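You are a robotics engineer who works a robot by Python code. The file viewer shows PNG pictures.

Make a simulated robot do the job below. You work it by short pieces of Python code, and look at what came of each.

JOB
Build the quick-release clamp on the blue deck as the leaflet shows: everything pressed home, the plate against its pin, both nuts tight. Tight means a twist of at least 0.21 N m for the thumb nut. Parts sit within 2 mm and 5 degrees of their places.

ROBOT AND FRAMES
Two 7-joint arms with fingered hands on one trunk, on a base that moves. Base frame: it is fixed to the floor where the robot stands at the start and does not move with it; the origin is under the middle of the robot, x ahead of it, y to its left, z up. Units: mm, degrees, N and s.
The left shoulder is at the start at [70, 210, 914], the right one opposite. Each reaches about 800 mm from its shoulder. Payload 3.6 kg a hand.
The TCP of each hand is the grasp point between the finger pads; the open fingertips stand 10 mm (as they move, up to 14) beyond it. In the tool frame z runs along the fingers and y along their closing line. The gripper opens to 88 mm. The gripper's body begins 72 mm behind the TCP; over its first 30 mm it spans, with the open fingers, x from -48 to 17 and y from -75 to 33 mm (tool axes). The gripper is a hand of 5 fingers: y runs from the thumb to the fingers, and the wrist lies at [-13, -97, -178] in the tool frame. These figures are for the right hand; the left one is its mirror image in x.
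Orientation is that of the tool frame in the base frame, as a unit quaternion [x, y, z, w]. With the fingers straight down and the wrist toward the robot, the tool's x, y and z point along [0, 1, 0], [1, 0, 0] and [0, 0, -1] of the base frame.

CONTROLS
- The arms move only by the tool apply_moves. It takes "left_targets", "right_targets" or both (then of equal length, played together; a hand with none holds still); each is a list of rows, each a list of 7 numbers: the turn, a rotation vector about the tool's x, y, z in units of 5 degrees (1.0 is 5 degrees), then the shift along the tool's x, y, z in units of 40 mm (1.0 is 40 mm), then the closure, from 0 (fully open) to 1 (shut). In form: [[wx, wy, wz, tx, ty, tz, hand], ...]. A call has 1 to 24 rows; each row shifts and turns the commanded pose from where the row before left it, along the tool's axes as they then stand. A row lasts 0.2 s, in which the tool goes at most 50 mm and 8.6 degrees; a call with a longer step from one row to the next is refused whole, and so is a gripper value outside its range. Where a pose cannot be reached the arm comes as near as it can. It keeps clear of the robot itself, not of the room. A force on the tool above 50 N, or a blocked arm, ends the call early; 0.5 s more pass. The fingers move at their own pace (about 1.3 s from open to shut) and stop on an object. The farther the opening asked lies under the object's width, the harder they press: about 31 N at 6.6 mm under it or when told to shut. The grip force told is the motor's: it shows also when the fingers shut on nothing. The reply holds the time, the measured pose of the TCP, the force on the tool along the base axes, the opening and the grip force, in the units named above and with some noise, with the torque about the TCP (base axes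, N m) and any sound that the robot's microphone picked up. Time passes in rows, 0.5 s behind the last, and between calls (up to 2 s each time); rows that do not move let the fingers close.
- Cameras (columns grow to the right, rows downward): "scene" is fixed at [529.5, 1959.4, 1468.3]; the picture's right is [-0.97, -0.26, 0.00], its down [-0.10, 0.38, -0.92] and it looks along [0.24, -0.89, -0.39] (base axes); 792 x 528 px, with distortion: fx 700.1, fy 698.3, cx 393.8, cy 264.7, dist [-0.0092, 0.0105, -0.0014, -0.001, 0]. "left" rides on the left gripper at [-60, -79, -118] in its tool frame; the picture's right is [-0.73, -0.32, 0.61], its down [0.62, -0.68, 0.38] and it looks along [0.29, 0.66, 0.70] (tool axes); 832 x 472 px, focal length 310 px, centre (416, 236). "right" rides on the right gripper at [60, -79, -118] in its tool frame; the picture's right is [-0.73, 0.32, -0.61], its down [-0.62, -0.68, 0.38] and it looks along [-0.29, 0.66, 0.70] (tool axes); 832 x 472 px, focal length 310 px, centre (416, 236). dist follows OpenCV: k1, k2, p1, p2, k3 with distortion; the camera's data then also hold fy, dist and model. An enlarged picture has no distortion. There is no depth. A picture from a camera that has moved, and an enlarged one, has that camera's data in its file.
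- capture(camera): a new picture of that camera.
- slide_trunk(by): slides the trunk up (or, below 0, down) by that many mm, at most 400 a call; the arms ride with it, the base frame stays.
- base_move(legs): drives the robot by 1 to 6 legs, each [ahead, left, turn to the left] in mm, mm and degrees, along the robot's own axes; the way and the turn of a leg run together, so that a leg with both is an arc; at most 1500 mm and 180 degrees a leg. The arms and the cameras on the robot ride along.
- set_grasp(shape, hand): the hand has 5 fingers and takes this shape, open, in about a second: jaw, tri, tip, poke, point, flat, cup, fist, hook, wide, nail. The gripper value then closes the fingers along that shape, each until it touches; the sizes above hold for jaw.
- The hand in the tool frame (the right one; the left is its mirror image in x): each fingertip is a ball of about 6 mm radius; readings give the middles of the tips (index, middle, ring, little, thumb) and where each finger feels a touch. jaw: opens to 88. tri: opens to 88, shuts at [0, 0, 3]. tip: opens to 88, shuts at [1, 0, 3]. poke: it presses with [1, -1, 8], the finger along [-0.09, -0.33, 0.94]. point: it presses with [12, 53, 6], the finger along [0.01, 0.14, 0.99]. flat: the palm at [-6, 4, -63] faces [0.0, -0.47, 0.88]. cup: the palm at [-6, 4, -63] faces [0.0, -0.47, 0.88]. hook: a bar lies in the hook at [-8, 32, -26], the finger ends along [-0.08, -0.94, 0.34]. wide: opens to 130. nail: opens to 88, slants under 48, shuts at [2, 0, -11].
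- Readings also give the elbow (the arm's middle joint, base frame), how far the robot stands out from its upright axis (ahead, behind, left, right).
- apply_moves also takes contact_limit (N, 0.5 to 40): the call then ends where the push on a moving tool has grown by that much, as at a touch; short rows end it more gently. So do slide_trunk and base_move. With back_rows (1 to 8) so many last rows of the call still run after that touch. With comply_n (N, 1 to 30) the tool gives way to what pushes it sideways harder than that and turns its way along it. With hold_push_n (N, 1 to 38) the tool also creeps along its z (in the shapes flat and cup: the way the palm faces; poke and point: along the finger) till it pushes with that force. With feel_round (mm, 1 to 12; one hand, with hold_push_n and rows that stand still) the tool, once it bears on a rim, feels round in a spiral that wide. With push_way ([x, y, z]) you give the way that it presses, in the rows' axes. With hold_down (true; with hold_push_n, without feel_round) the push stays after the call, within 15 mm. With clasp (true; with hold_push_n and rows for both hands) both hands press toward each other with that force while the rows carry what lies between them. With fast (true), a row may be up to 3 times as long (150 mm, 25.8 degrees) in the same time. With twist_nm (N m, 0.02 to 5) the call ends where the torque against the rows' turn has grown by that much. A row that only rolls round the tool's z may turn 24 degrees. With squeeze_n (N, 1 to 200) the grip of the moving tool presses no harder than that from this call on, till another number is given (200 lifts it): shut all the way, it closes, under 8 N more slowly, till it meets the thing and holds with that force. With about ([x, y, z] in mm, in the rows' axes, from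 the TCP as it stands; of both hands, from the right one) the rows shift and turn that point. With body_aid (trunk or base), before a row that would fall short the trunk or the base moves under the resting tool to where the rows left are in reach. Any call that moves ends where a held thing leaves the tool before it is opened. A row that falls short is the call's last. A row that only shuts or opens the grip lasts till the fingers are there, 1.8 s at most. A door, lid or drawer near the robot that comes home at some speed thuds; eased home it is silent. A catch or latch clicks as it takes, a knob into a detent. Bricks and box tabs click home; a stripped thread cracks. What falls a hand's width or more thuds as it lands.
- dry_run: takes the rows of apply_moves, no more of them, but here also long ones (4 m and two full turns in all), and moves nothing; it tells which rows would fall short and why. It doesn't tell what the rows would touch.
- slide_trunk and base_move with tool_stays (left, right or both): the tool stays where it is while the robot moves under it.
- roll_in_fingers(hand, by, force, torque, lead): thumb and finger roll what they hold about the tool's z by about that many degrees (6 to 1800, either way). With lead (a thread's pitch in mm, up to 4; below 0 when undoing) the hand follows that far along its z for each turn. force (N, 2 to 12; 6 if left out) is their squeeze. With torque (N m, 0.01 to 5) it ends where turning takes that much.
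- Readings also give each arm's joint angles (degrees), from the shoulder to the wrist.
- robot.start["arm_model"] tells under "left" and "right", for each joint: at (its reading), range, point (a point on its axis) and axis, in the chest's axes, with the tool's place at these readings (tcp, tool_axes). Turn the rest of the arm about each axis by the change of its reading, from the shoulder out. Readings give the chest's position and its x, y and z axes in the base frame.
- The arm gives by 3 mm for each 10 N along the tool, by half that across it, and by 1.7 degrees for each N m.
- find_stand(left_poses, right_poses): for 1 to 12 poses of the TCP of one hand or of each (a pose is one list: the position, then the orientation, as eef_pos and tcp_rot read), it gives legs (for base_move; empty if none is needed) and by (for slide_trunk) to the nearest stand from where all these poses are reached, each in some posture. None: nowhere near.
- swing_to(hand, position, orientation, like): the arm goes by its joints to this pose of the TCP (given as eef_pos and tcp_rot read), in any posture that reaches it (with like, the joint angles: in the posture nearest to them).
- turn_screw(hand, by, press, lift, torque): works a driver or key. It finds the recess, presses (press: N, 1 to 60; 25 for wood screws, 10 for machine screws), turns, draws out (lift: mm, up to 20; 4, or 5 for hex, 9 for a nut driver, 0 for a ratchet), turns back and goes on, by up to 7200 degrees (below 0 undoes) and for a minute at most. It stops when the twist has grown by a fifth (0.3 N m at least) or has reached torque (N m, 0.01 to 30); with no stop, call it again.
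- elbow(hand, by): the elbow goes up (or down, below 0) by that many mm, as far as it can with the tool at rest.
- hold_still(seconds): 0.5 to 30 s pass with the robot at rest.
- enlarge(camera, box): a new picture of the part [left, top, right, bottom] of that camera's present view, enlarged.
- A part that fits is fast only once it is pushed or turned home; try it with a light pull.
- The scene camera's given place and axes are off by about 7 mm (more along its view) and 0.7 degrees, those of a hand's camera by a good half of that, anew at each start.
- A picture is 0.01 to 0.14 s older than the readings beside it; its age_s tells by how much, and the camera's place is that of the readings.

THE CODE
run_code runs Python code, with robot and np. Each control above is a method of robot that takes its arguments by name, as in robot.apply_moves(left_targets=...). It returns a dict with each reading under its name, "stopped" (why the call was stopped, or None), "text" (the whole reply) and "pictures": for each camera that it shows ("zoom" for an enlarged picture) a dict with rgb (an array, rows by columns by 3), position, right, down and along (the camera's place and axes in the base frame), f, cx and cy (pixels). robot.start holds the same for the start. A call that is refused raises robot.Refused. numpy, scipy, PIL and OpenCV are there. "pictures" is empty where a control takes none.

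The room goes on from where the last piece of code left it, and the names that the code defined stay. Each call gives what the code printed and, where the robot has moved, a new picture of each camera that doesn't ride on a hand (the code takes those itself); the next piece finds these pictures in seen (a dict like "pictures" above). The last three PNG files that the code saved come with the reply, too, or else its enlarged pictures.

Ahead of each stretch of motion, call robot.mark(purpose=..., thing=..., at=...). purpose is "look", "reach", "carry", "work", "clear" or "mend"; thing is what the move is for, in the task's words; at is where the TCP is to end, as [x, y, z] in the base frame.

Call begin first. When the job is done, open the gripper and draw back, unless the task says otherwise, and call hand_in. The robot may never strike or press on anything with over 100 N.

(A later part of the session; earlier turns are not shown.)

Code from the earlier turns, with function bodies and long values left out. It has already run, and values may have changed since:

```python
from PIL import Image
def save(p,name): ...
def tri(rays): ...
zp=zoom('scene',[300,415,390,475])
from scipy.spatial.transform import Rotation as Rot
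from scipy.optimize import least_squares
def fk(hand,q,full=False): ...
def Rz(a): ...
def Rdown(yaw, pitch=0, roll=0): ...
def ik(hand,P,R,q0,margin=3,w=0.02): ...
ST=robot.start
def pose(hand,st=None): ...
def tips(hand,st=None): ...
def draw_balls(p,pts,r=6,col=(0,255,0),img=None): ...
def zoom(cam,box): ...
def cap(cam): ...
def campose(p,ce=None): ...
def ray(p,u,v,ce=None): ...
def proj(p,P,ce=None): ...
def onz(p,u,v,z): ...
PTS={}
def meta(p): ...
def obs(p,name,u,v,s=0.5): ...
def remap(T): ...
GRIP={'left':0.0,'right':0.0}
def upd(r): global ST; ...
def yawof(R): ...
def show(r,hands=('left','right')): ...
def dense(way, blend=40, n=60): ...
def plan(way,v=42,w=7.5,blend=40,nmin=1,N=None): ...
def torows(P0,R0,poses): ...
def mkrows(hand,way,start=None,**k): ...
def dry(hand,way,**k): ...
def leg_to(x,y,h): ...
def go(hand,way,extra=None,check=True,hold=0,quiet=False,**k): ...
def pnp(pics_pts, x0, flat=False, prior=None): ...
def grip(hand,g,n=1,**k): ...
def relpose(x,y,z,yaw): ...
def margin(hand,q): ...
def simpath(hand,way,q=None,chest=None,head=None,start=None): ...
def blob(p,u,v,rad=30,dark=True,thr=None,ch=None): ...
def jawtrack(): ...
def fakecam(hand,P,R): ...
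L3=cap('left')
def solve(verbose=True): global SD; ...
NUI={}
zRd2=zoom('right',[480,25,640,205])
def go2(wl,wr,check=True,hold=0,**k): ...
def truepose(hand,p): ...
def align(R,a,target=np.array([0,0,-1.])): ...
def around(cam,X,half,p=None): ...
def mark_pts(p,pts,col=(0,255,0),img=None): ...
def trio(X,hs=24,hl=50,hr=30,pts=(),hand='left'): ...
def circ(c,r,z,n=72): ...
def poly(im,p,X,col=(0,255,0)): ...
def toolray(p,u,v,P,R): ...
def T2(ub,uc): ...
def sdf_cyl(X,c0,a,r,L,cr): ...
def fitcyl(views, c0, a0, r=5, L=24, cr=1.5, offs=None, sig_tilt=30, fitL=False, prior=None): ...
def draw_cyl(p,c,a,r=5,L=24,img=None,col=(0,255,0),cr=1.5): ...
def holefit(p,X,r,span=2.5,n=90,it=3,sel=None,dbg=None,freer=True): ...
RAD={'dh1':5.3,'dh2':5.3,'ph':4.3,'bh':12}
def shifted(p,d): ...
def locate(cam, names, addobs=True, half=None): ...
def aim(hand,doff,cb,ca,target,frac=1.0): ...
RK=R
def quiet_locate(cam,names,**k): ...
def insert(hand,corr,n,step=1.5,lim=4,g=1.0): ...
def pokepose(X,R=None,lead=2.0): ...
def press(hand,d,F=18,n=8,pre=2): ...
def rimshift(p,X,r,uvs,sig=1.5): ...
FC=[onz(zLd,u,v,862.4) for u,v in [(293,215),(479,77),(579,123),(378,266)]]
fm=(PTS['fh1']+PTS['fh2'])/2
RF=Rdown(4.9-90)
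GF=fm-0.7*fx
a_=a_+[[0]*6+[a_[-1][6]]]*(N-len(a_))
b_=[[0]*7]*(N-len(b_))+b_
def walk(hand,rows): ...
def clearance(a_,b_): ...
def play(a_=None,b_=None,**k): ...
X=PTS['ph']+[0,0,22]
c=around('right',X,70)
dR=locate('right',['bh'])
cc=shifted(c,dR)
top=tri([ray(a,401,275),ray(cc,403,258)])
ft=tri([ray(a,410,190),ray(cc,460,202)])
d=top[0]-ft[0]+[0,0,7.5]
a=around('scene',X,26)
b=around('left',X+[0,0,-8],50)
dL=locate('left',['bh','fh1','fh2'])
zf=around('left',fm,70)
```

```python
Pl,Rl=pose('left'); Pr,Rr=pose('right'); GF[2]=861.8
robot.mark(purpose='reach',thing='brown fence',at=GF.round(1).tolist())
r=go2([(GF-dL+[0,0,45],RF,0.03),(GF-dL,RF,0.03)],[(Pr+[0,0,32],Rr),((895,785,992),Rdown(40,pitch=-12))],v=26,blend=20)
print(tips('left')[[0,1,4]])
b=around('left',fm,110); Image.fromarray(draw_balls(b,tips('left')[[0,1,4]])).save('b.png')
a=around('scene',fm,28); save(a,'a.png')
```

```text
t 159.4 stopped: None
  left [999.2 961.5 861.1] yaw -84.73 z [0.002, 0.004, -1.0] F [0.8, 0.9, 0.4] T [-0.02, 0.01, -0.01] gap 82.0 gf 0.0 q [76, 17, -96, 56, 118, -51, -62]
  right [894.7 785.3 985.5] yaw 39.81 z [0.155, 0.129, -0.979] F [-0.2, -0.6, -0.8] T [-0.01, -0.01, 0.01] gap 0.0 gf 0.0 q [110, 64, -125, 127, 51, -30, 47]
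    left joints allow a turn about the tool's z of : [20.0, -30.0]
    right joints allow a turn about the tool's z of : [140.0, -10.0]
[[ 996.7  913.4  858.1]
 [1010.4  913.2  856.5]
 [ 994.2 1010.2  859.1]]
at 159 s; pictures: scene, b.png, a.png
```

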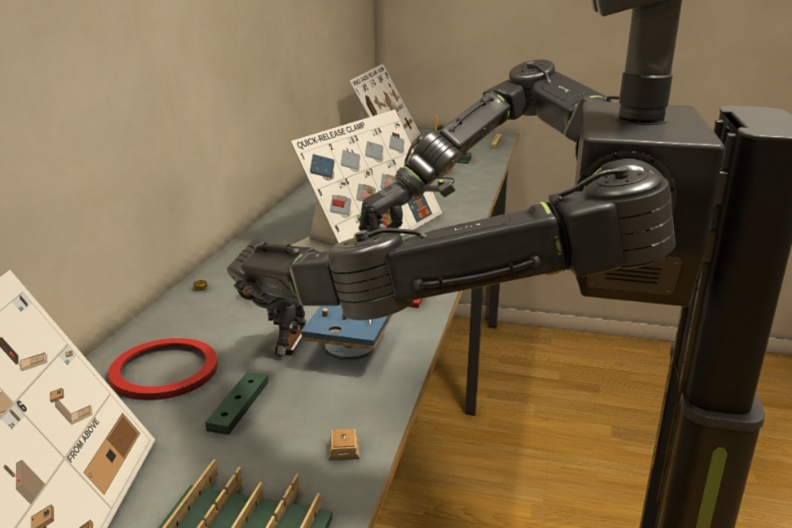

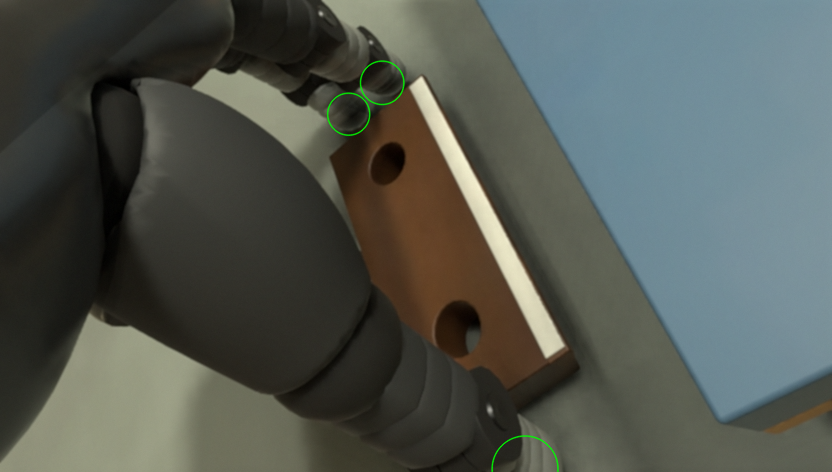

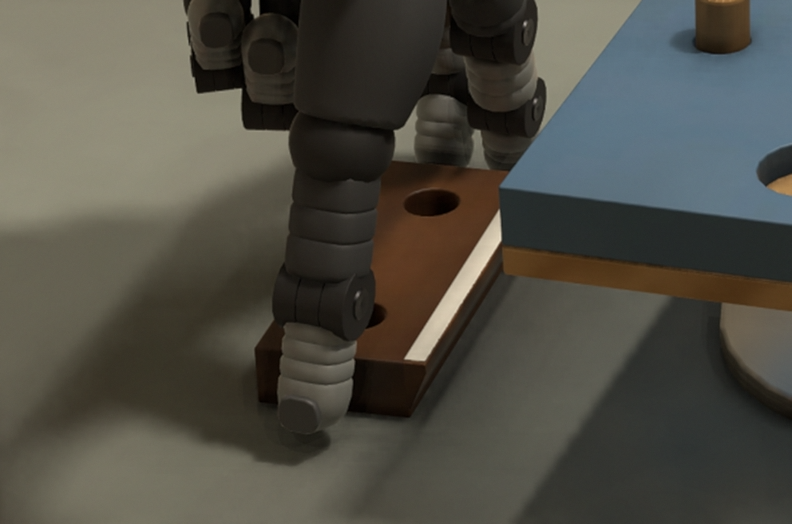

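```python
r=play([[0,0,0,0,0,0,0.08],[0,0,0,0,0,0,0.08],[0,0,0,0,0,0,0.08],[0,0,0,0,0,0,1.0]],hold_push_n=2,squeeze_n=10); print(r['left_fingertips'])
t_=r.get('left_touch'); bA=around('left',fm,110)
robot.mark(purpose='carry',thing='brown fence',at=[930.5,940,930])
r=play([[0,0,0,0,0,-4/40,1.0],[0,0,0,0,0,-7/40,1.0],[0,0,0,0,0,-5/40,1.0]]); print(r['left_fingertips'])
bB=around('left',fm+[0,0,15],110); Image.fromarray(np.vstack([bA['rgb'],bB['rgb']])).save('b.png')
a=around('scene',fm+[0,0,12],28); save(a,'a.png')
```

```text
t 161.0 stopped: None
  left [999.5 960.4 858.5] yaw -84.84 z [0.004, 0.0, -1.0] F [0.5, 0.1, 2.2] T [-0.1, 0.0, -0.05] gap 77.4 gf 2.5 q [76, 17, -96, 56, 118, -51, -62]
    left_mean force : [0.06, -0.21, 1.0]
    left_touch : [None, [7.8, 38.5, 7.8], None, None, [0.0, -39.0, -2.3]]
    right_mean force : [0.25, 0.07, 0.2]
    left joints allow a turn about the tool's z of : [20.0, -30.0]
[[-7.3, 43.6, 4.1], [7.3, 40.3, 3.3], [20.6, -6.2, -46.0], [31.0, -6.5, -52.2], [0.3, -46.4, 1.6]]
t 162.1 stopped: None
  left [998.4 962.1 875.6] yaw -84.84 z [0.004, 0.004, -1.0] F [0.1, 0.0, -0.4] T [0.01, 0.02, 0.01] gap 75.3 gf 10.6 q [77, 18, -96, 58, 117, -52, -60]
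    left_touch : [[-6.8, 35.8, -1.5], [7.5, 36.5, 3.1], None, None, [1.2, -38.4, -2.5]]
    left joints allow a turn about the tool's z of : [20.0, -30.0]
[[-6.7, 42.2, 4.8], [7.3, 40.3, 3.3], [20.1, -6.4, -52.0], [30.1, -7.7, -56.7], [-0.2, -43.1, 2.5]]
at 162 s; pictures: scene, b.png, a.png
```

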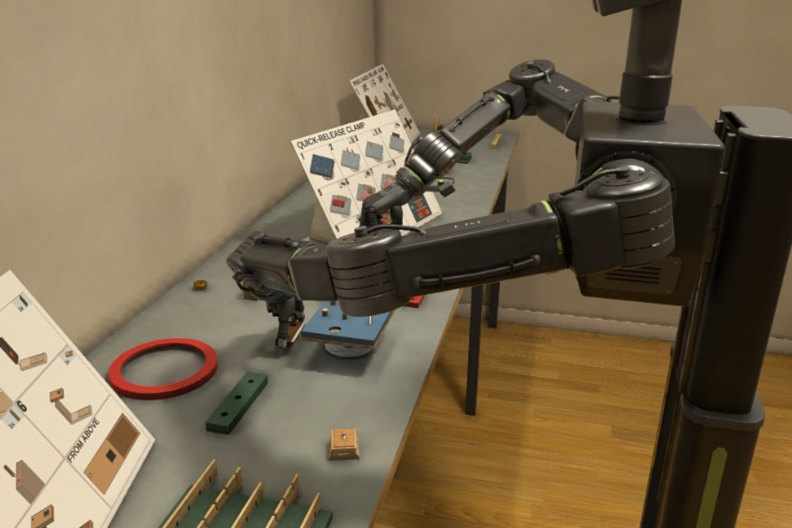

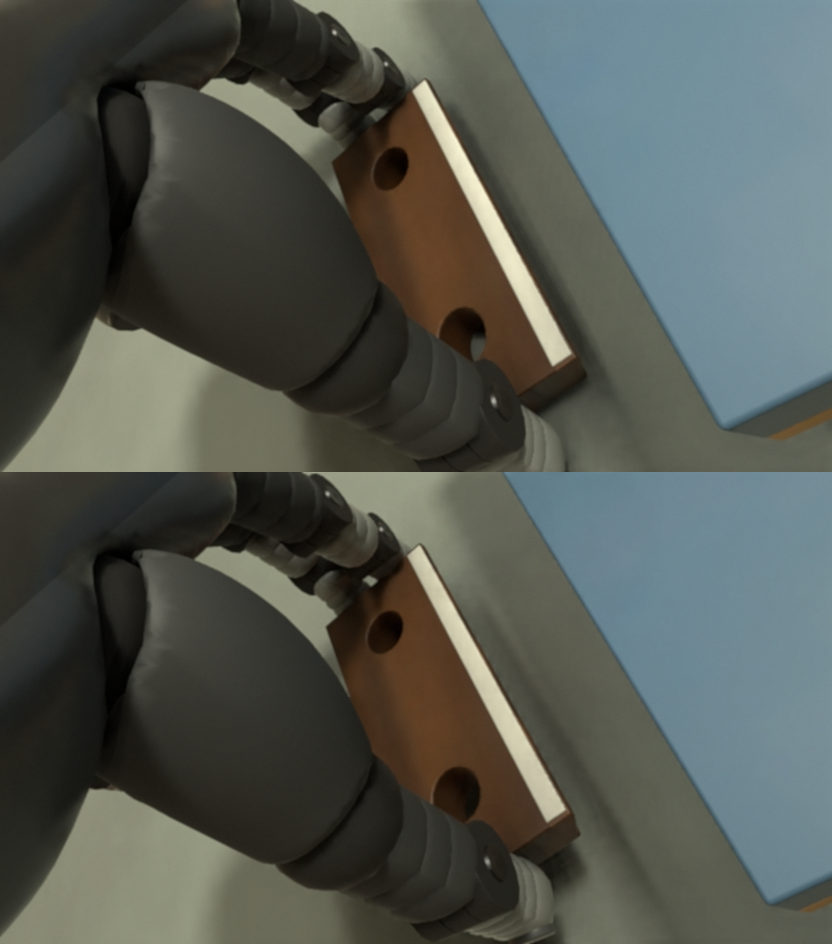

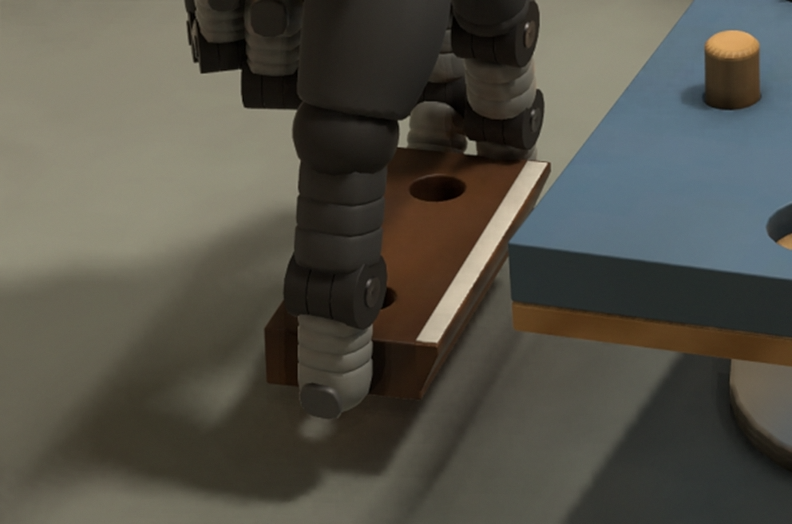

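```python
P,R=pose('left')
L=[(bB,(0,-22,0),385,160),(bB,(-18.2,-36.7,0),421,72),(bB,(14.7,-36.7,0),327,155),(bB,(-18.2,36.7,0),570,342),
   (a,(0,-22,0),437.5,187.5),(a,(-18.2,36.7,0),440,344),(a,(-18.2,-36.7,0),551,163),(a,(14.7,36.7,0),264,328),(a,(14.7,36.7,-11),267,383)]
def pnp2(L,x0,free=(),prior=None,sig=1.2):
    # like pnp, with a free shift for the cameras named in free
    def f(x):
        R=Rot.from_rotvec(np.radians(x[3:6])).as_matrix(); out=[]
        for p,m,u,v in L:
            o,d=ray(p,u,v)
            if p['cam'] in free: k=free.index(p['cam']); o=o+x[6+3*k:9+3*k]
            out+=list(np.cross(R@np.array(m,float)+x[:3]-o,d)/.2)
        out+=list(x[6:]/sig)
        if prior: out+=list(prior(x[:3],R))
        return np.array(out)
    s=least_squares(f,np.r_[x0,np.zeros(3*len(free))],loss='soft_l1'); R=Rot.from_rotvec(np.radians(s.x[3:6])).as_matrix()
    sd=np.sqrt(np.diag(np.linalg.inv(s.jac.T@s.jac)))
    print('t',s.x[:3].round(2).tolist(),'yaw,pitch,roll',Rot.from_matrix(R).as_euler('ZYX',degrees=True).round(2).tolist(),'sd',sd[:6].round(2).tolist(),'shift',s.x[6:].round(1).tolist(),'res',(np.linalg.norm(s.fun[:3*len(L)].reshape(-1,3),axis=1)*.2).round(1).tolist())
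    return s.x[:3],R,s.x[6:].reshape(-1,3)
t,Rf,sh=pnp2(L,[998,962,878,0,0,5],free=('left',))
tf=R.T@(t-(P+sh[0])); Rft=R.T@Rf; print(tf)
dm=(PTS['dh1']+PTS['dh2'])/2; dy=PTS['dh1']-PTS['dh2']; DYAW=np.degrees(np.arctan2(dy[1],dy[0]))-90; print(DYAW)
RT=Rz(DYAW)@Rft.T; PT=dm+[0,0,11.8+4+11]-RT@tf; print(PT,RT[:,2].round(3))
r=go('left',[(P+[0,0,72],R),(PT+[8,0,14],RT),(PT,RT)],v=22,blend=[25,10])
a=around('scene',dm+[0,0,15],28); b=around('left',dm+[0,0,15],110); c=around('right',dm+[0,0,15],52); save(a,'a.png'); save(b,'b.png'); save(c,'c.png')
```

```text
t [998.25, 960.99, 877.6] yaw,pitch,roll [5.88, -0.38, 0.89] sd [0.55, 1.17, 0.7, 0.28, 0.5, 0.16] shift [-0.1, -0.1, 0.4] res [0.2, 0.2, 0.2, 0.1, 0.3, 0.5, 0.1, 0.1, 0.4]
[-0.2  1.  -1.6]
1.4047209110470362
[931.3 940.9 943.9] [-0. -0. -1.]
t 164.2 stopped: None
  left [930.8 939.8 944.3] yaw -89.31 z [-0.002, -0.014, -1.0] F [1.4, 0.6, -1.0] T [0.03, 0.0, 0.01] gap 76.4 gf 9.7 q [87, 26, -99, 84, 114, -50, -45]
    left_touch : [[-7.1, 36.1, -1.9], [7.0, 36.7, 3.9], None, None, [0.2, -37.8, -1.9]]
    left joints allow a turn about the tool's z of : [40.0, -30.0]
at 164 s; pictures: scene, a.png, b.png, c.png
```

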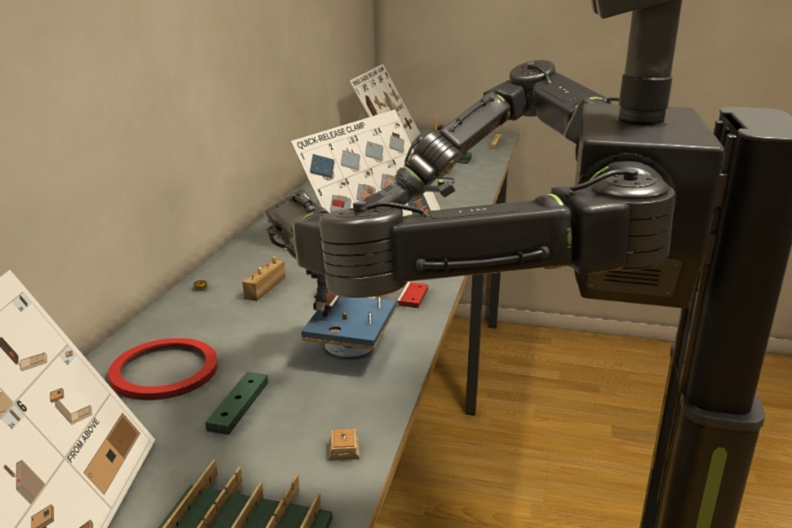

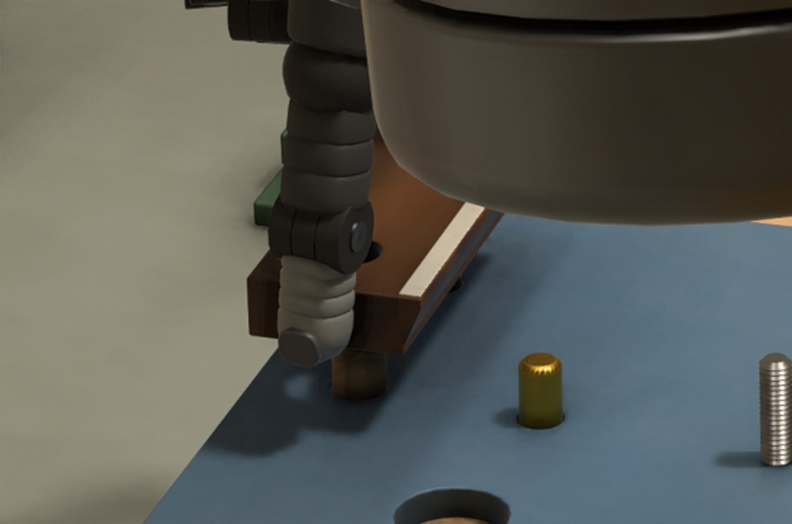

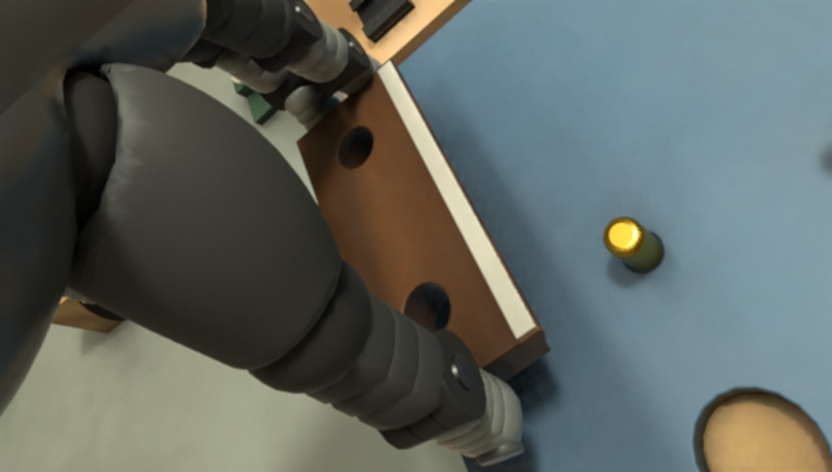

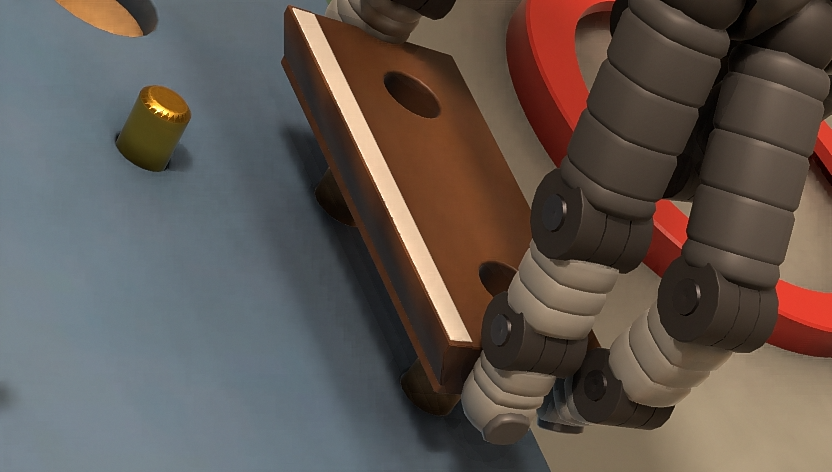

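```python
ST1=np.array([848.6,967.7,939.2]); ST2=PTS['st2top']
zl_=around('left',(ST1+ST2)/2-[0,0,10],120); zr_=around('right',(ST1+ST2)/2-[0,0,10],60); zs_=around('scene',(ST1+ST2)/2-[0,0,10],20)
for p,n in ((zs_,'a.png'),(zl_,'b.png'),(zr_,'c.png')): Image.fromarray(mark_pts(p,[ST1,ST2,ST1-[0,0,20.5],ST2-[0,0,20.5]])).save(n)
dL=locate('left',['bh']); dR=locate('right',['bh'])
```

```text
bh [-0.88, 0.46] r 10.24 q 1.00
  offset [0.84, -0.44, 0.17] cost 0.2
   bh [1.34, -0.49] r 10.18 q 1.00
  offset [-1.25, 0.59, -0.07] cost 0.4
at 164 s; pictures: a.png, b.png, c.png
```

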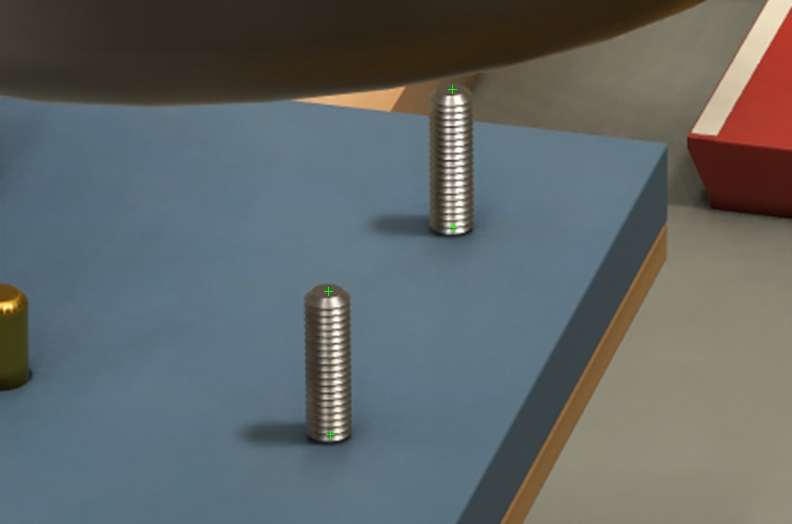

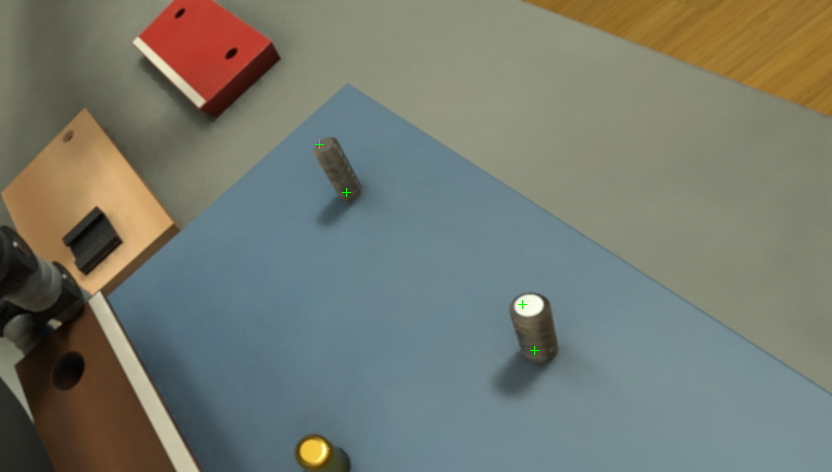

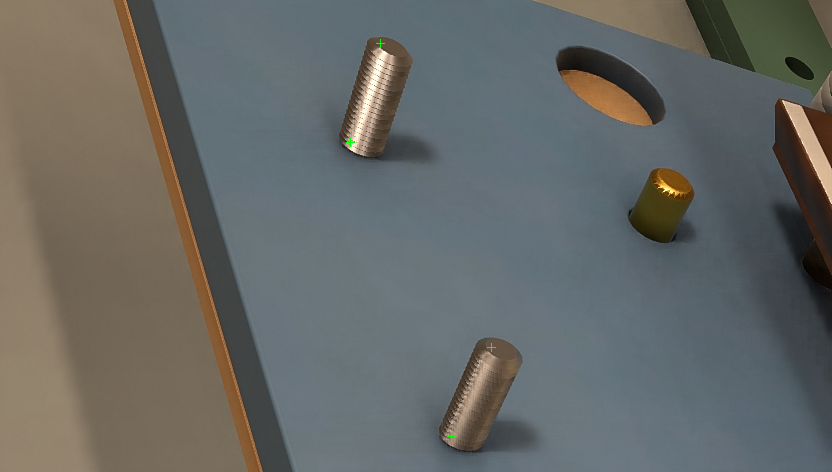

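```python
for p,n,u,v in [(zs_,'st1top',328,289),(zs_,'st2top',452,88),(zl_,'st1top',528.5,305),(zl_,'st2top',326,145),(zr_,'st1top',391,47),(zr_,'st2top',501,348.5),(a,'pintop',540,359),(b,'pintop',624,235),(c,'pintop',166,99.5),(zl_,'dFR',348.5,83.5),(zs_,'dFR',667,143)]: obs(p,n,u,v,.2)
solve(['dh1','dh2','ph','bh','st1top','st2top','pintop'])
def fixed(p):
    if p['cam']=='scene': return p
    n=NUI[(p['cam'],)+tuple(np.round(p['position'],1))]; M=Rot.from_rotvec(np.radians(n[:3])).as_matrix(); q=dict(p)
    q['position']=np.array(p['position'])+n[3:]
    for k in ('right','down','along'): q[k]=M@np.array(p[k])
    return q
bb=fixed(b);cc=fixed(c)
L=[(bb,(0,-22,0),355.5,147),(bb,(-18.2,-36.7,0),391,60),(bb,(14.7,-36.7,0),298,143),(bb,(-18.2,36.7,0),543,331),
   (cc,(0,22,0),412.5,94.5),(cc,(-18.2,36.7,0),287,6),(cc,(-18.2,-36.7,0),448,345),(cc,(14.7,36.7,0),450,54),
   (a,(-18.2,36.7,0),420,297),(a,(14.7,36.7,0),247,278),(a,(14.7,36.7,-11),250,334)]
t,Rf,sh=pnp2(L,[931,940,945,0,0,1])
dm=(PTS['dh1']+PTS['dh2'])/2
for s_,n in ((22,'dh1'),(-22,'dh2')): print(n,t+Rf@[0,s_,-11]-PTS[n])
im=bb['rgb'].copy()
for s_ in (22,-22): poly(im,bb,circ([0,s_],5.3,0)@Rf.T+t)
Image.fromarray(im).save('b.png'); im=cc['rgb'].copy()
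for s_ in (22,-22): poly(im,cc,circ([0,s_],5.3,0)@Rf.T+t)
for n in ('dh1','dh2'): poly(im,cc,circ(PTS[n],5.25,918.7),(255,255,0))
Image.fromarray(im).save('c.png')
```

```text
scene [-0.44, -0.62, -0.46, -2.66, -8.08, 6.66] sd [0.05, 0.05, 0.07, 1.47, 1.37, 1.74]
left [-0.34, 0.49, 0.13, -1.34, 3.11, 8.3] sd [0.1, 0.1, 0.08, 0.47, 0.47, 0.69]
right [-0.27, 0.11, 0.12, 1.32, -5.26, 2.46] sd [0.11, 0.09, 0.09, 0.45, 0.52, 0.66]
bh [ 897.5 1002.9  918.8] sd [0.5 0.4 0.5] res [0.3, 0.3, 0.3, 0.2, 0.0, 0.0, 0.0, 0.0, 0.1, 0.0, 0.0, 0.0, 0.1, 0.0]
dh1 [930.5 961.9 918.6] sd [0.5 0.4 0.5] res [0.1, 0.0, 0.1, 0.1, 0.0, 0.0, 0.0]
dh2 [931.6 917.9 918.7] sd [0.5 0.6 0.5] res [0.0, 0.0, 0.0]
ph [894.6 964.2 918.6] sd [0.4 0.4 0.5] res [0.2, 0.1, 0.2, 0.1, 0.0, 0.0, 0.0, 0.0, 0.1, 0.0]
pintop [894.1 964.2 930.5] sd [0.5 0.4 0.5] res [0.1, 0.1, 0.1]
st1top [848.5 967.6 939.4] sd [0.5 0.5 0.5] res [0.1, 0.1, 0.1]
st2top [850.  907.9 939.3] sd [0.4 0.5 0.5] res [0.1, 0.2, 0.1, 0.1, 0.1]
fixed res [0.2, 0.3, 0.4, 0.4, 0.6, 0.3, 0.6, 1.0, 0.3, 0.3, 0.6, 1.0, 0.3, 0.6, 0.4]
nuis [('r', [-0.1, 0.2, -0.1]), ('r', [-0.3, 0.6, -0.2]), ('r', [0.2, 0.0, -0.1]), ('r', [0.7, 0.4, 0.7]), ('r', [-1.1, 0.3, -0.1]), ('r', [0.6, -0.7, -0.8]), ('r', [0.5, -0.8, -0.7]), ('r', [-0.0, -0.1, 0.4]), ('r', [0.0, 0.2, -0.3]), ('r', [0.2, 0.1, 1.0]), ('r', [-0.5, 0.7, 0.0]), ('r', [0.9, 0.1, 0.4])]
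t [931.19, 940.33, 946.61] yaw,pitch,roll [1.43, 0.06, -0.51] sd [0.09, 0.12, 0.11, 0.18, 0.37, 0.14] shift [] res [0.5, 0.3, 0.1, 0.3, 0.2, 0.2, 0.3, 0.2, 0.3, 0.1, 0.3]
dh1 [ 0.1  0.4 16.8]
dh2 [ 0.1  0.3 17.2]
at 164 s; pictures: b.png, c.png
```

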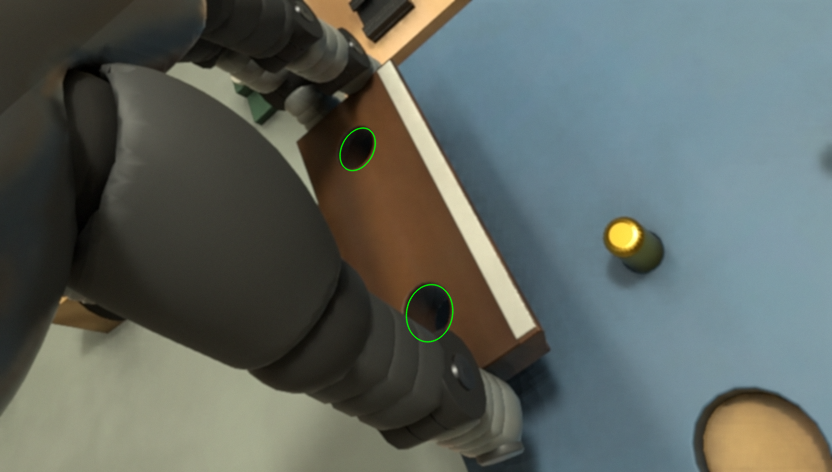

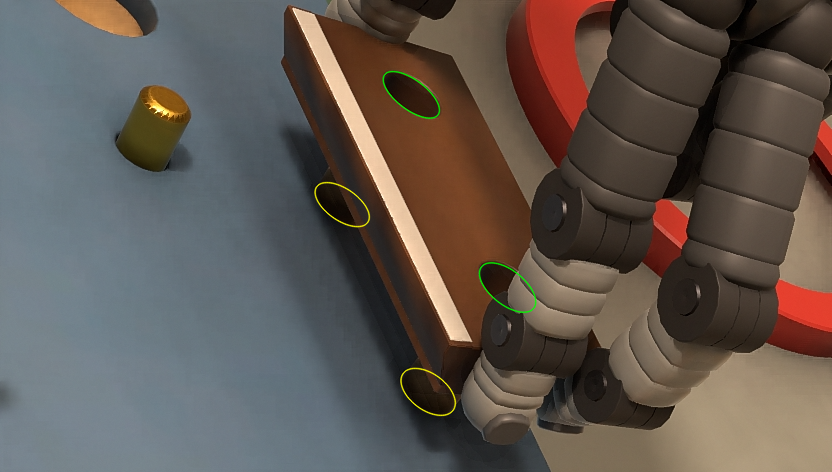

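```python
robot.mark(purpose='work',thing='brown fence',at=[930.7,939.5,930])
r=insert('left',(-0.15,-0.3),11,step=1.5,lim=7)
a=around('scene',dm+[0,0,15],28); c=around('right',dm+[0,0,10],52); save(a,'a.png'); save(c,'c.png')
```

```text
t 166.7 stopped: None
  left [930.3 939.4 929.4] yaw -89.31 z [-0.002, -0.014, -1.0] F [-0.3, -0.6, 3.6] T [0.0, 0.03, 0.01] gap 77.3 gf 10.0 q [85, 26, -99, 83, 113, -49, -46]
    left_touch : [[-7.7, 36.2, -1.9], [7.0, 35.9, 3.7], None, None, [-0.1, -38.6, -1.8]]
    left joints allow a turn about the tool's z of : [50.0, -20.0]
at 167 s; pictures: scene, a.png, c.png
```

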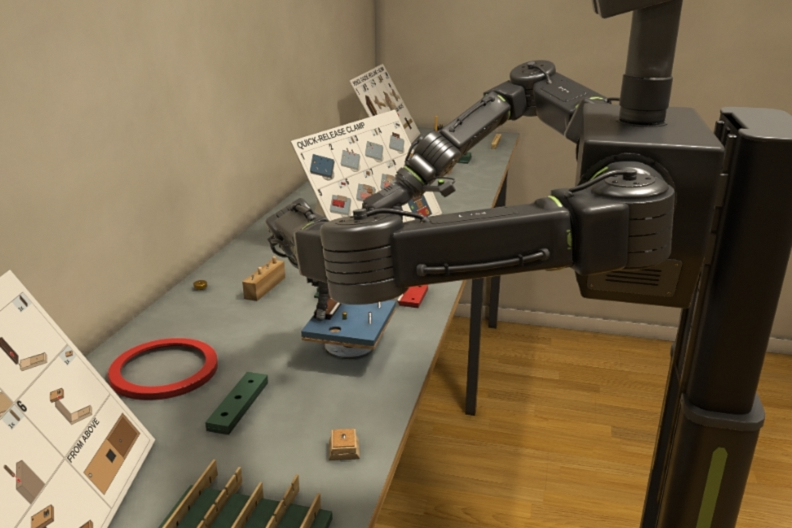

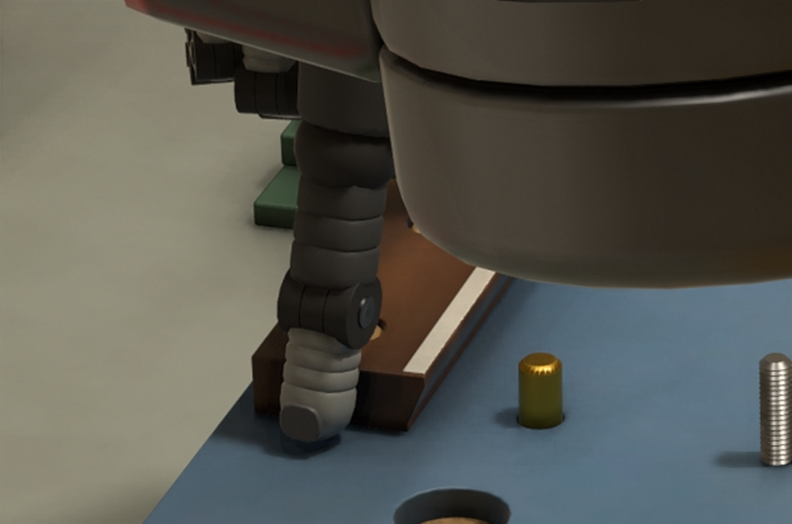

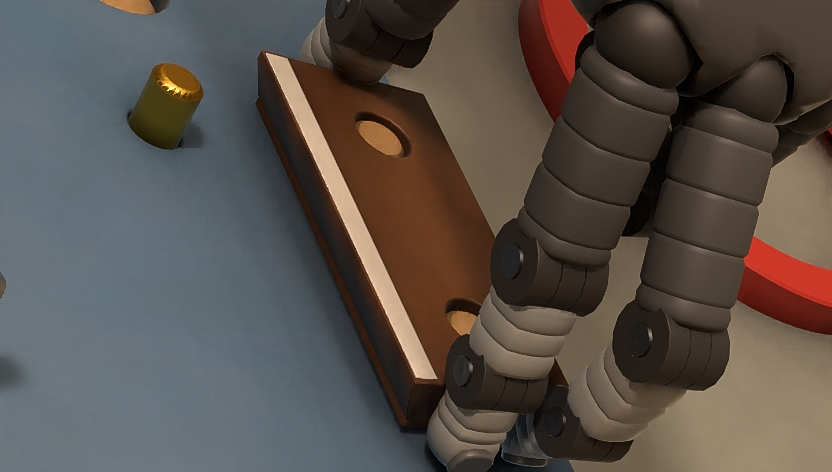

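```python
zp2=zoom('scene',[320,420,368,466]); save(zp2,'a.png')
for n,u,v in [('NLb',255,398),('NRb',523,385)]: print(n,onz(zp,u,v,851.5))
for h in (22,24,26,28):
    print(h,[onz(zp,u,v,851.5+h).round(1).tolist() for u,v in [(289,277),(481,267),(473,118),(289,126)]])
print([onz(L3,u,v,877.5).round(1).tolist() for u,v in [(643,395),(660,373),(690,393),(672,415)]])
im=L3['rgb'][360:430,630:705]; Image.fromarray(im).resize((750,700),Image.BICUBIC).save('b.png')
save(zRd2,'c.png')
```

```text
NLb [ 822.4 1239.6  851.5]
NRb [ 783.2 1225.3  851.5]
22 [[817.2, 1236.5, 873.5], [789.4, 1226.1, 873.5], [802.6, 1190.7, 873.5], [830.3, 1200.8, 873.5]]
24 [[816.2, 1238.9, 875.5], [788.5, 1228.5, 875.5], [801.7, 1193.3, 875.5], [829.3, 1203.3, 875.5]]
26 [[815.3, 1241.3, 877.5], [787.7, 1231.0, 877.5], [800.8, 1195.8, 877.5], [828.3, 1205.8, 877.5]]
28 [[814.3, 1243.7, 879.5], [786.8, 1233.4, 879.5], [799.9, 1198.3, 879.5], [827.4, 1208.3, 879.5]]
[[819.0, 1235.0, 877.5], [832.2, 1201.2, 877.5], [801.5, 1189.1, 877.5], [789.3, 1221.8, 877.5]]
at 167 s; pictures: a.png, b.png, c.png
```

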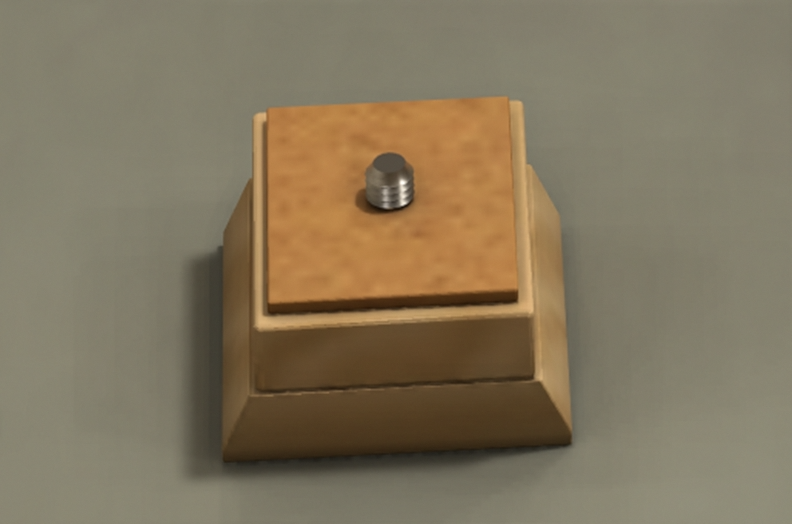

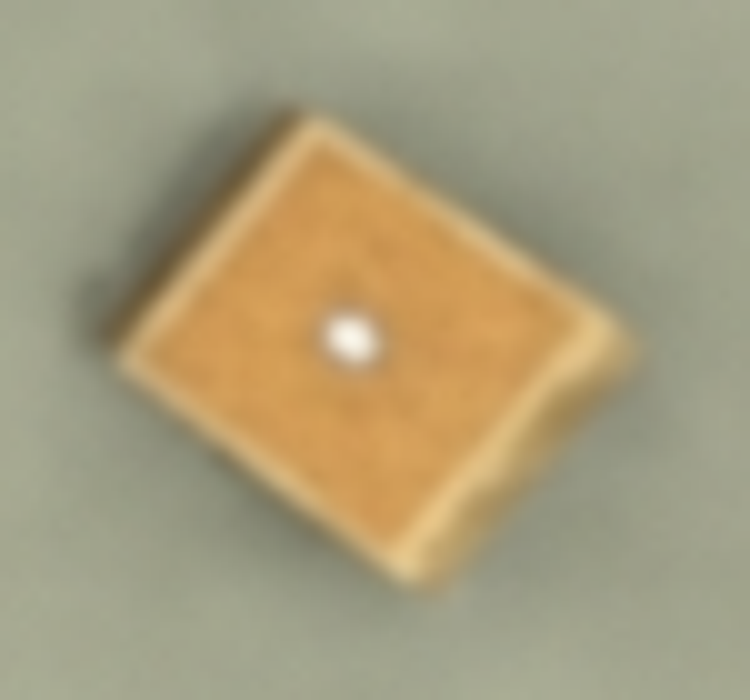

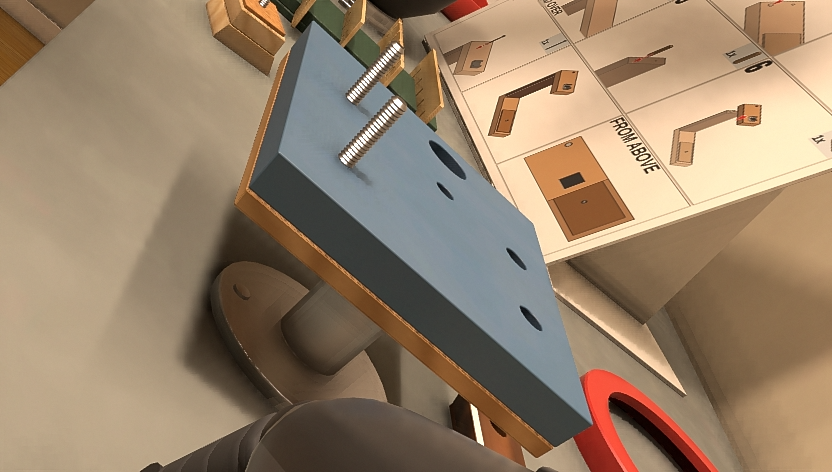

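```python
r=grip('left',0.0)
Pl,Rl=pose('left'); Pr,Rr=pose('right')
PK=pokepose(dm+[0,0,13+5],lead=0)
robot.mark(purpose='reach',thing='brown fence',at=PK.round(1).tolist())
wl=[(Pl+[0,0,45],Rl),((955,1105,1015),Rdown(-60),0.45)]
wr=[(PK+[0,-20,25],RK),(PK,RK)]
a_=mkrows('left',wl,v=30,w=7,blend=25); b_=mkrows('right',wr,v=26,w=7,blend=25)
lag=4; N=max(len(a_),lag+len(b_))
a_=a_+[[0]*6+[a_[-1][6]]]*(N-len(a_)); b_=[[0]*7]*(N-len(b_))+b_
d_=robot.dry_run(left_targets=a_,right_targets=b_)['text']; cl=clearance(a_,b_); print(d_[:60],cl)
if d_.startswith('every') and min(cl)>85: r=play(a_,b_)
a=around('scene',dm+[0,0,15],28); b=around('left',dm+[0,0,10],50); c=around('right',dm+[0,0,10],100); save(a,'a.png'); save(b,'b.png'); save(c,'c.png')
```

```text
t 172.0 stopped: None
  left [930.  939.5 928. ] yaw -89.31 z [-0.004, -0.016, -1.0] F [0.3, 0.1, 0.7] T [-0.06, 0.0, 0.02] gap 80.2 gf 0.0 q [85, 26, -99, 83, 113, -48, -46]
    left_mean force : [-0.02, -0.14, 1.64]
    left_touch : [None, [10.3, 47.8, 10.1], None, None, None]
    right_mean force : [-0.07, 0.02, -0.03]
    left joints allow a turn about the tool's z of : [50.0, -20.0]
  tips [[-7.2, 44.7, 4.0], [7.0, 45.4, 4.2], [20.7, -4.5, -54.3], [31.2, -5.2, -60.4], [0.6, -46.3, 1.8]]
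every row is in reach
left fingertips at the last pose, as n [119, 124, 150, 177, 192, 197, 202, 202, 190, 170, 161, 159]
t 175.4 stopped: None
  left [ 955.8 1106.8 1013.3] yaw -60.20 z [-0.001, 0.002, -1.0] F [-0.2, -0.9, -0.2] T [0.02, 0.0, 0.01] gap 48.5 gf 0.1 q [98, 51, -102, 96, 108, -49, -24]
  right [928.9 937.9 944.5] yaw 14.65 z [0.292, 0.169, -0.941] F [0.0, 0.0, 0.4] T [-0.02, 0.02, 0.02] gap 0.0 gf 0.1 q [84, 32, -106, 118, 16, -66, 98]
    left joints allow a turn about the tool's z of : [50.0, -150.0]
    right joints allow a turn about the tool's z of : [80.0, -360.0]
at 175 s; pictures: scene, a.png, b.png, c.png
```

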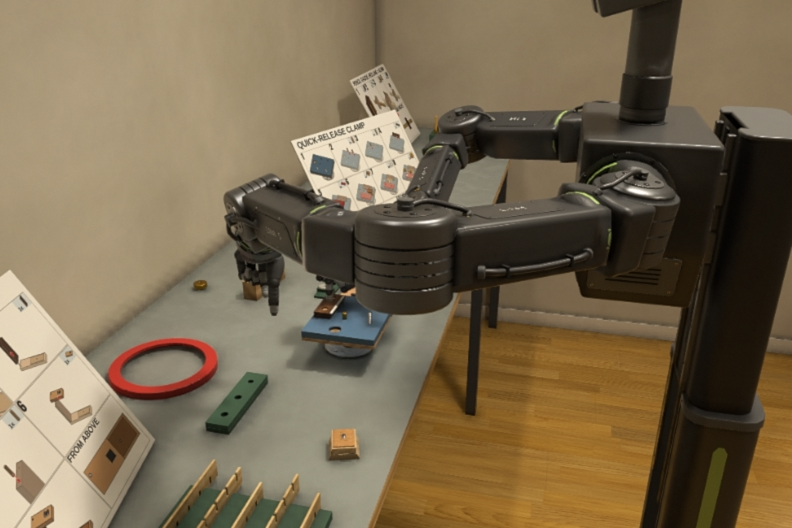

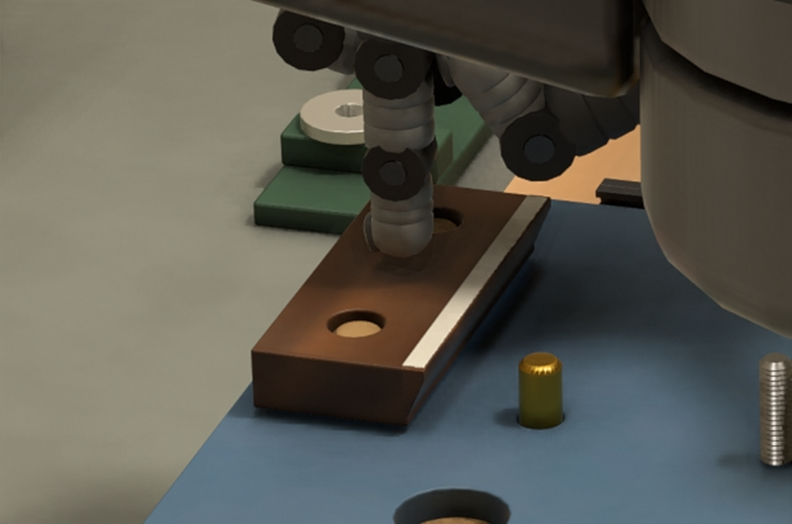

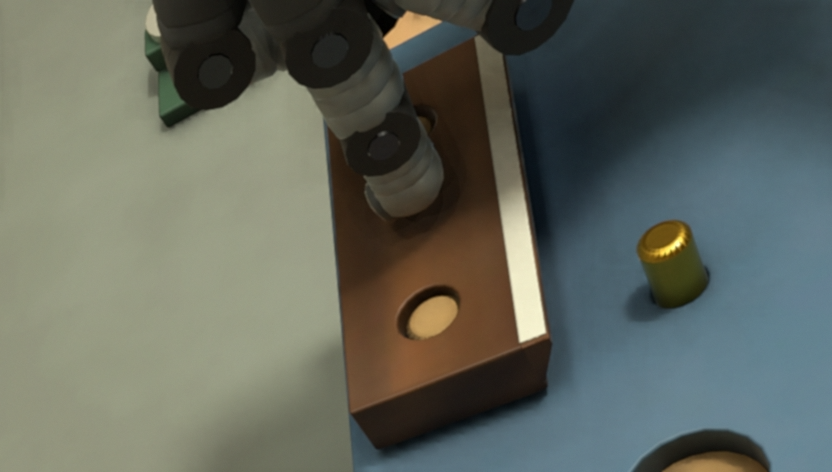

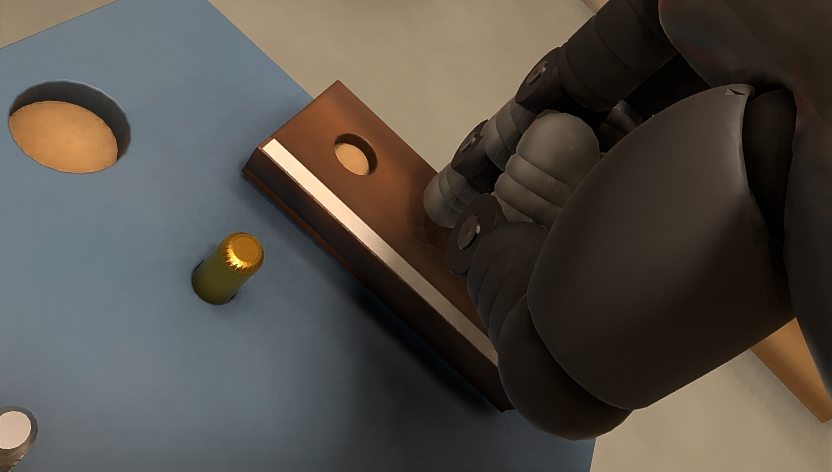

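```python
robot.mark(purpose='work',thing='brown fence',at=[929,938,935])
P,R=pose('right'); dn=R.T@[0,0,-1.]
r=play(None,[[0,0,0,*(dn*3/40),0]]+[[0]*7]*9,hold_push_n=28,push_way=dn.tolist())
a=around('scene',dm+[0,0,15],28); b=around('left',dm+[0,0,10],50); save(a,'a.png'); save(b,'b.png')
```

```text
t 177.6 stopped: None
  right [927.6 939.8 936. ] yaw 14.68 z [0.306, 0.175, -0.936] F [-1.6, 0.3, 27.4] T [0.06, -0.14, 0.04] gap 0.0 gf 0.0 q [82, 32, -106, 117, 14, -66, 98]
    left_mean force : [0.08, 0.07, -0.26]
    right_mean force : [-1.11, -0.93, 23.3]
    right_touch : [[0.8, 3.8, 8.1], None, None, None, None]
    right joints allow a turn about the tool's z of : [20.0, -350.0]
    heard : snap
at 178 s; pictures: scene, a.png, b.png
```

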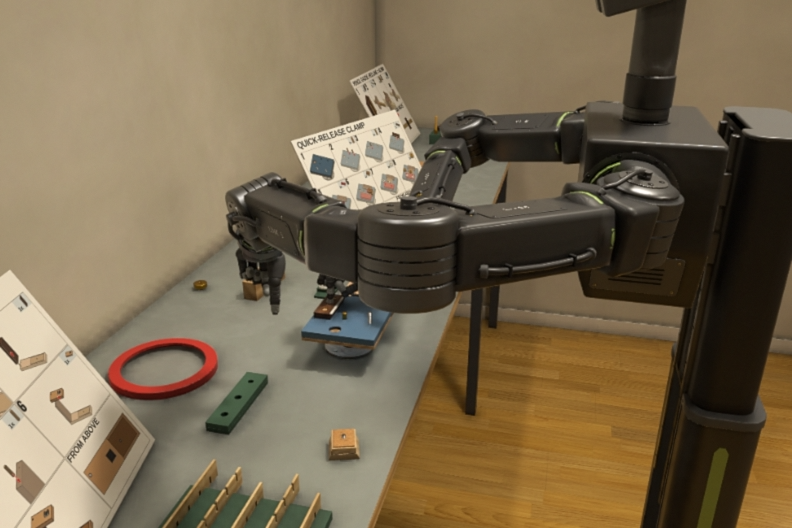

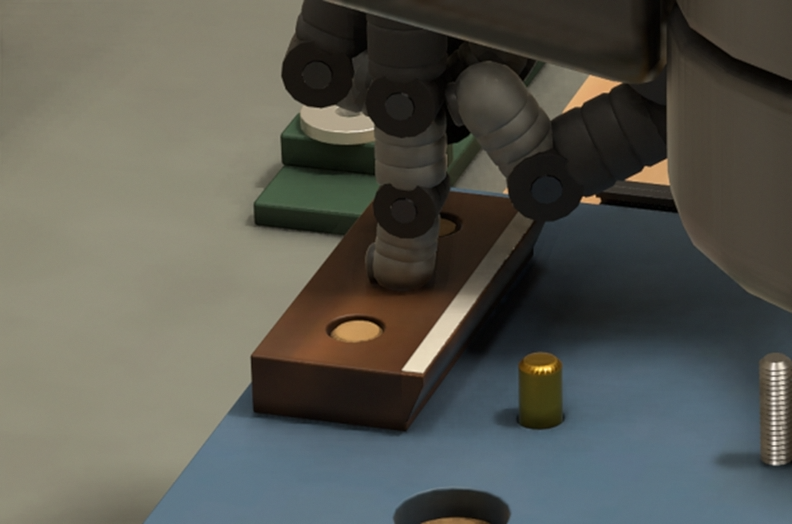

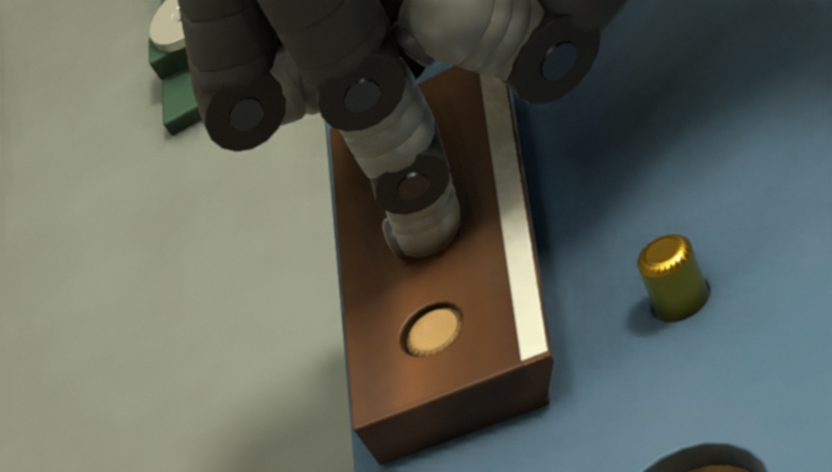

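```python
print(ST['chest position'])
q=simpath('right',[((900,850,985),Rdown(10)),((836,720,900),Rdown(1.5)),((836,720,861),Rdown(1.5)),((845,830,970),Rdown(1.5)),((856,938,955),Rdown(1.5)),((856,938,928),Rdown(1.5))])
print(dry('right',[((900,850,985),Rdown(10)),((836,720,900),Rdown(1.5)),((845,830,970),Rdown(1.5)),((856,938,960),Rdown(1.5)),((856,938,928),Rdown(1.5))])['text'][:300])
print([onz(zl_,u,v,863.3) for u,v in [(180,13),(231.5,53.5)]], [onz(fixed(zl_),u,v,863.3) for u,v in [(180,13),(231.5,53.5)]])
```

```text
[408.9, 931.6, 1198.4]
[900 850 985] yaw 10 [94, 43, -101, 122, 51, -71, 80] err 0.0 0.0 min margin 10
[836 720 900] yaw 2 [83, 69, -111, 135, 30, -65, 85] err 0.0 0.0 min margin 9
[836 720 861] yaw 2 [78, 66, -113, 131, 23, -62, 88] err 0.0 0.0 min margin 13
[845 830 970] yaw 2 [99, 45, -111, 135, 46, -78, 99] err 0.0 0.0 min margin 3
[856 938 955] yaw 2 [100, 20, -113, 121, 51, -78, 110] err 0.0 0.0 min margin 3
[856 938 928] yaw 2 [97, 19, -116, 119, 47, -77, 112] err 0.0 0.0 min margin 4
every row is in reach
right fingertips at the last pose, as now bent (base frame): [[858.0, 938.0, 914.0], [855.0, 928.0, 956.0], [853.0, 915.0, 963.0], [852.0, 905.0, 969.0], [855.0, 941.0, 951.0]]
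[array([828.4, 691.7, 863.3]), array([827.8, 751.4, 863.3])] [array([829.1, 689.5, 863.3]), array([828.5, 749.5, 863.3])]
at 178 s; pictures: scene
```

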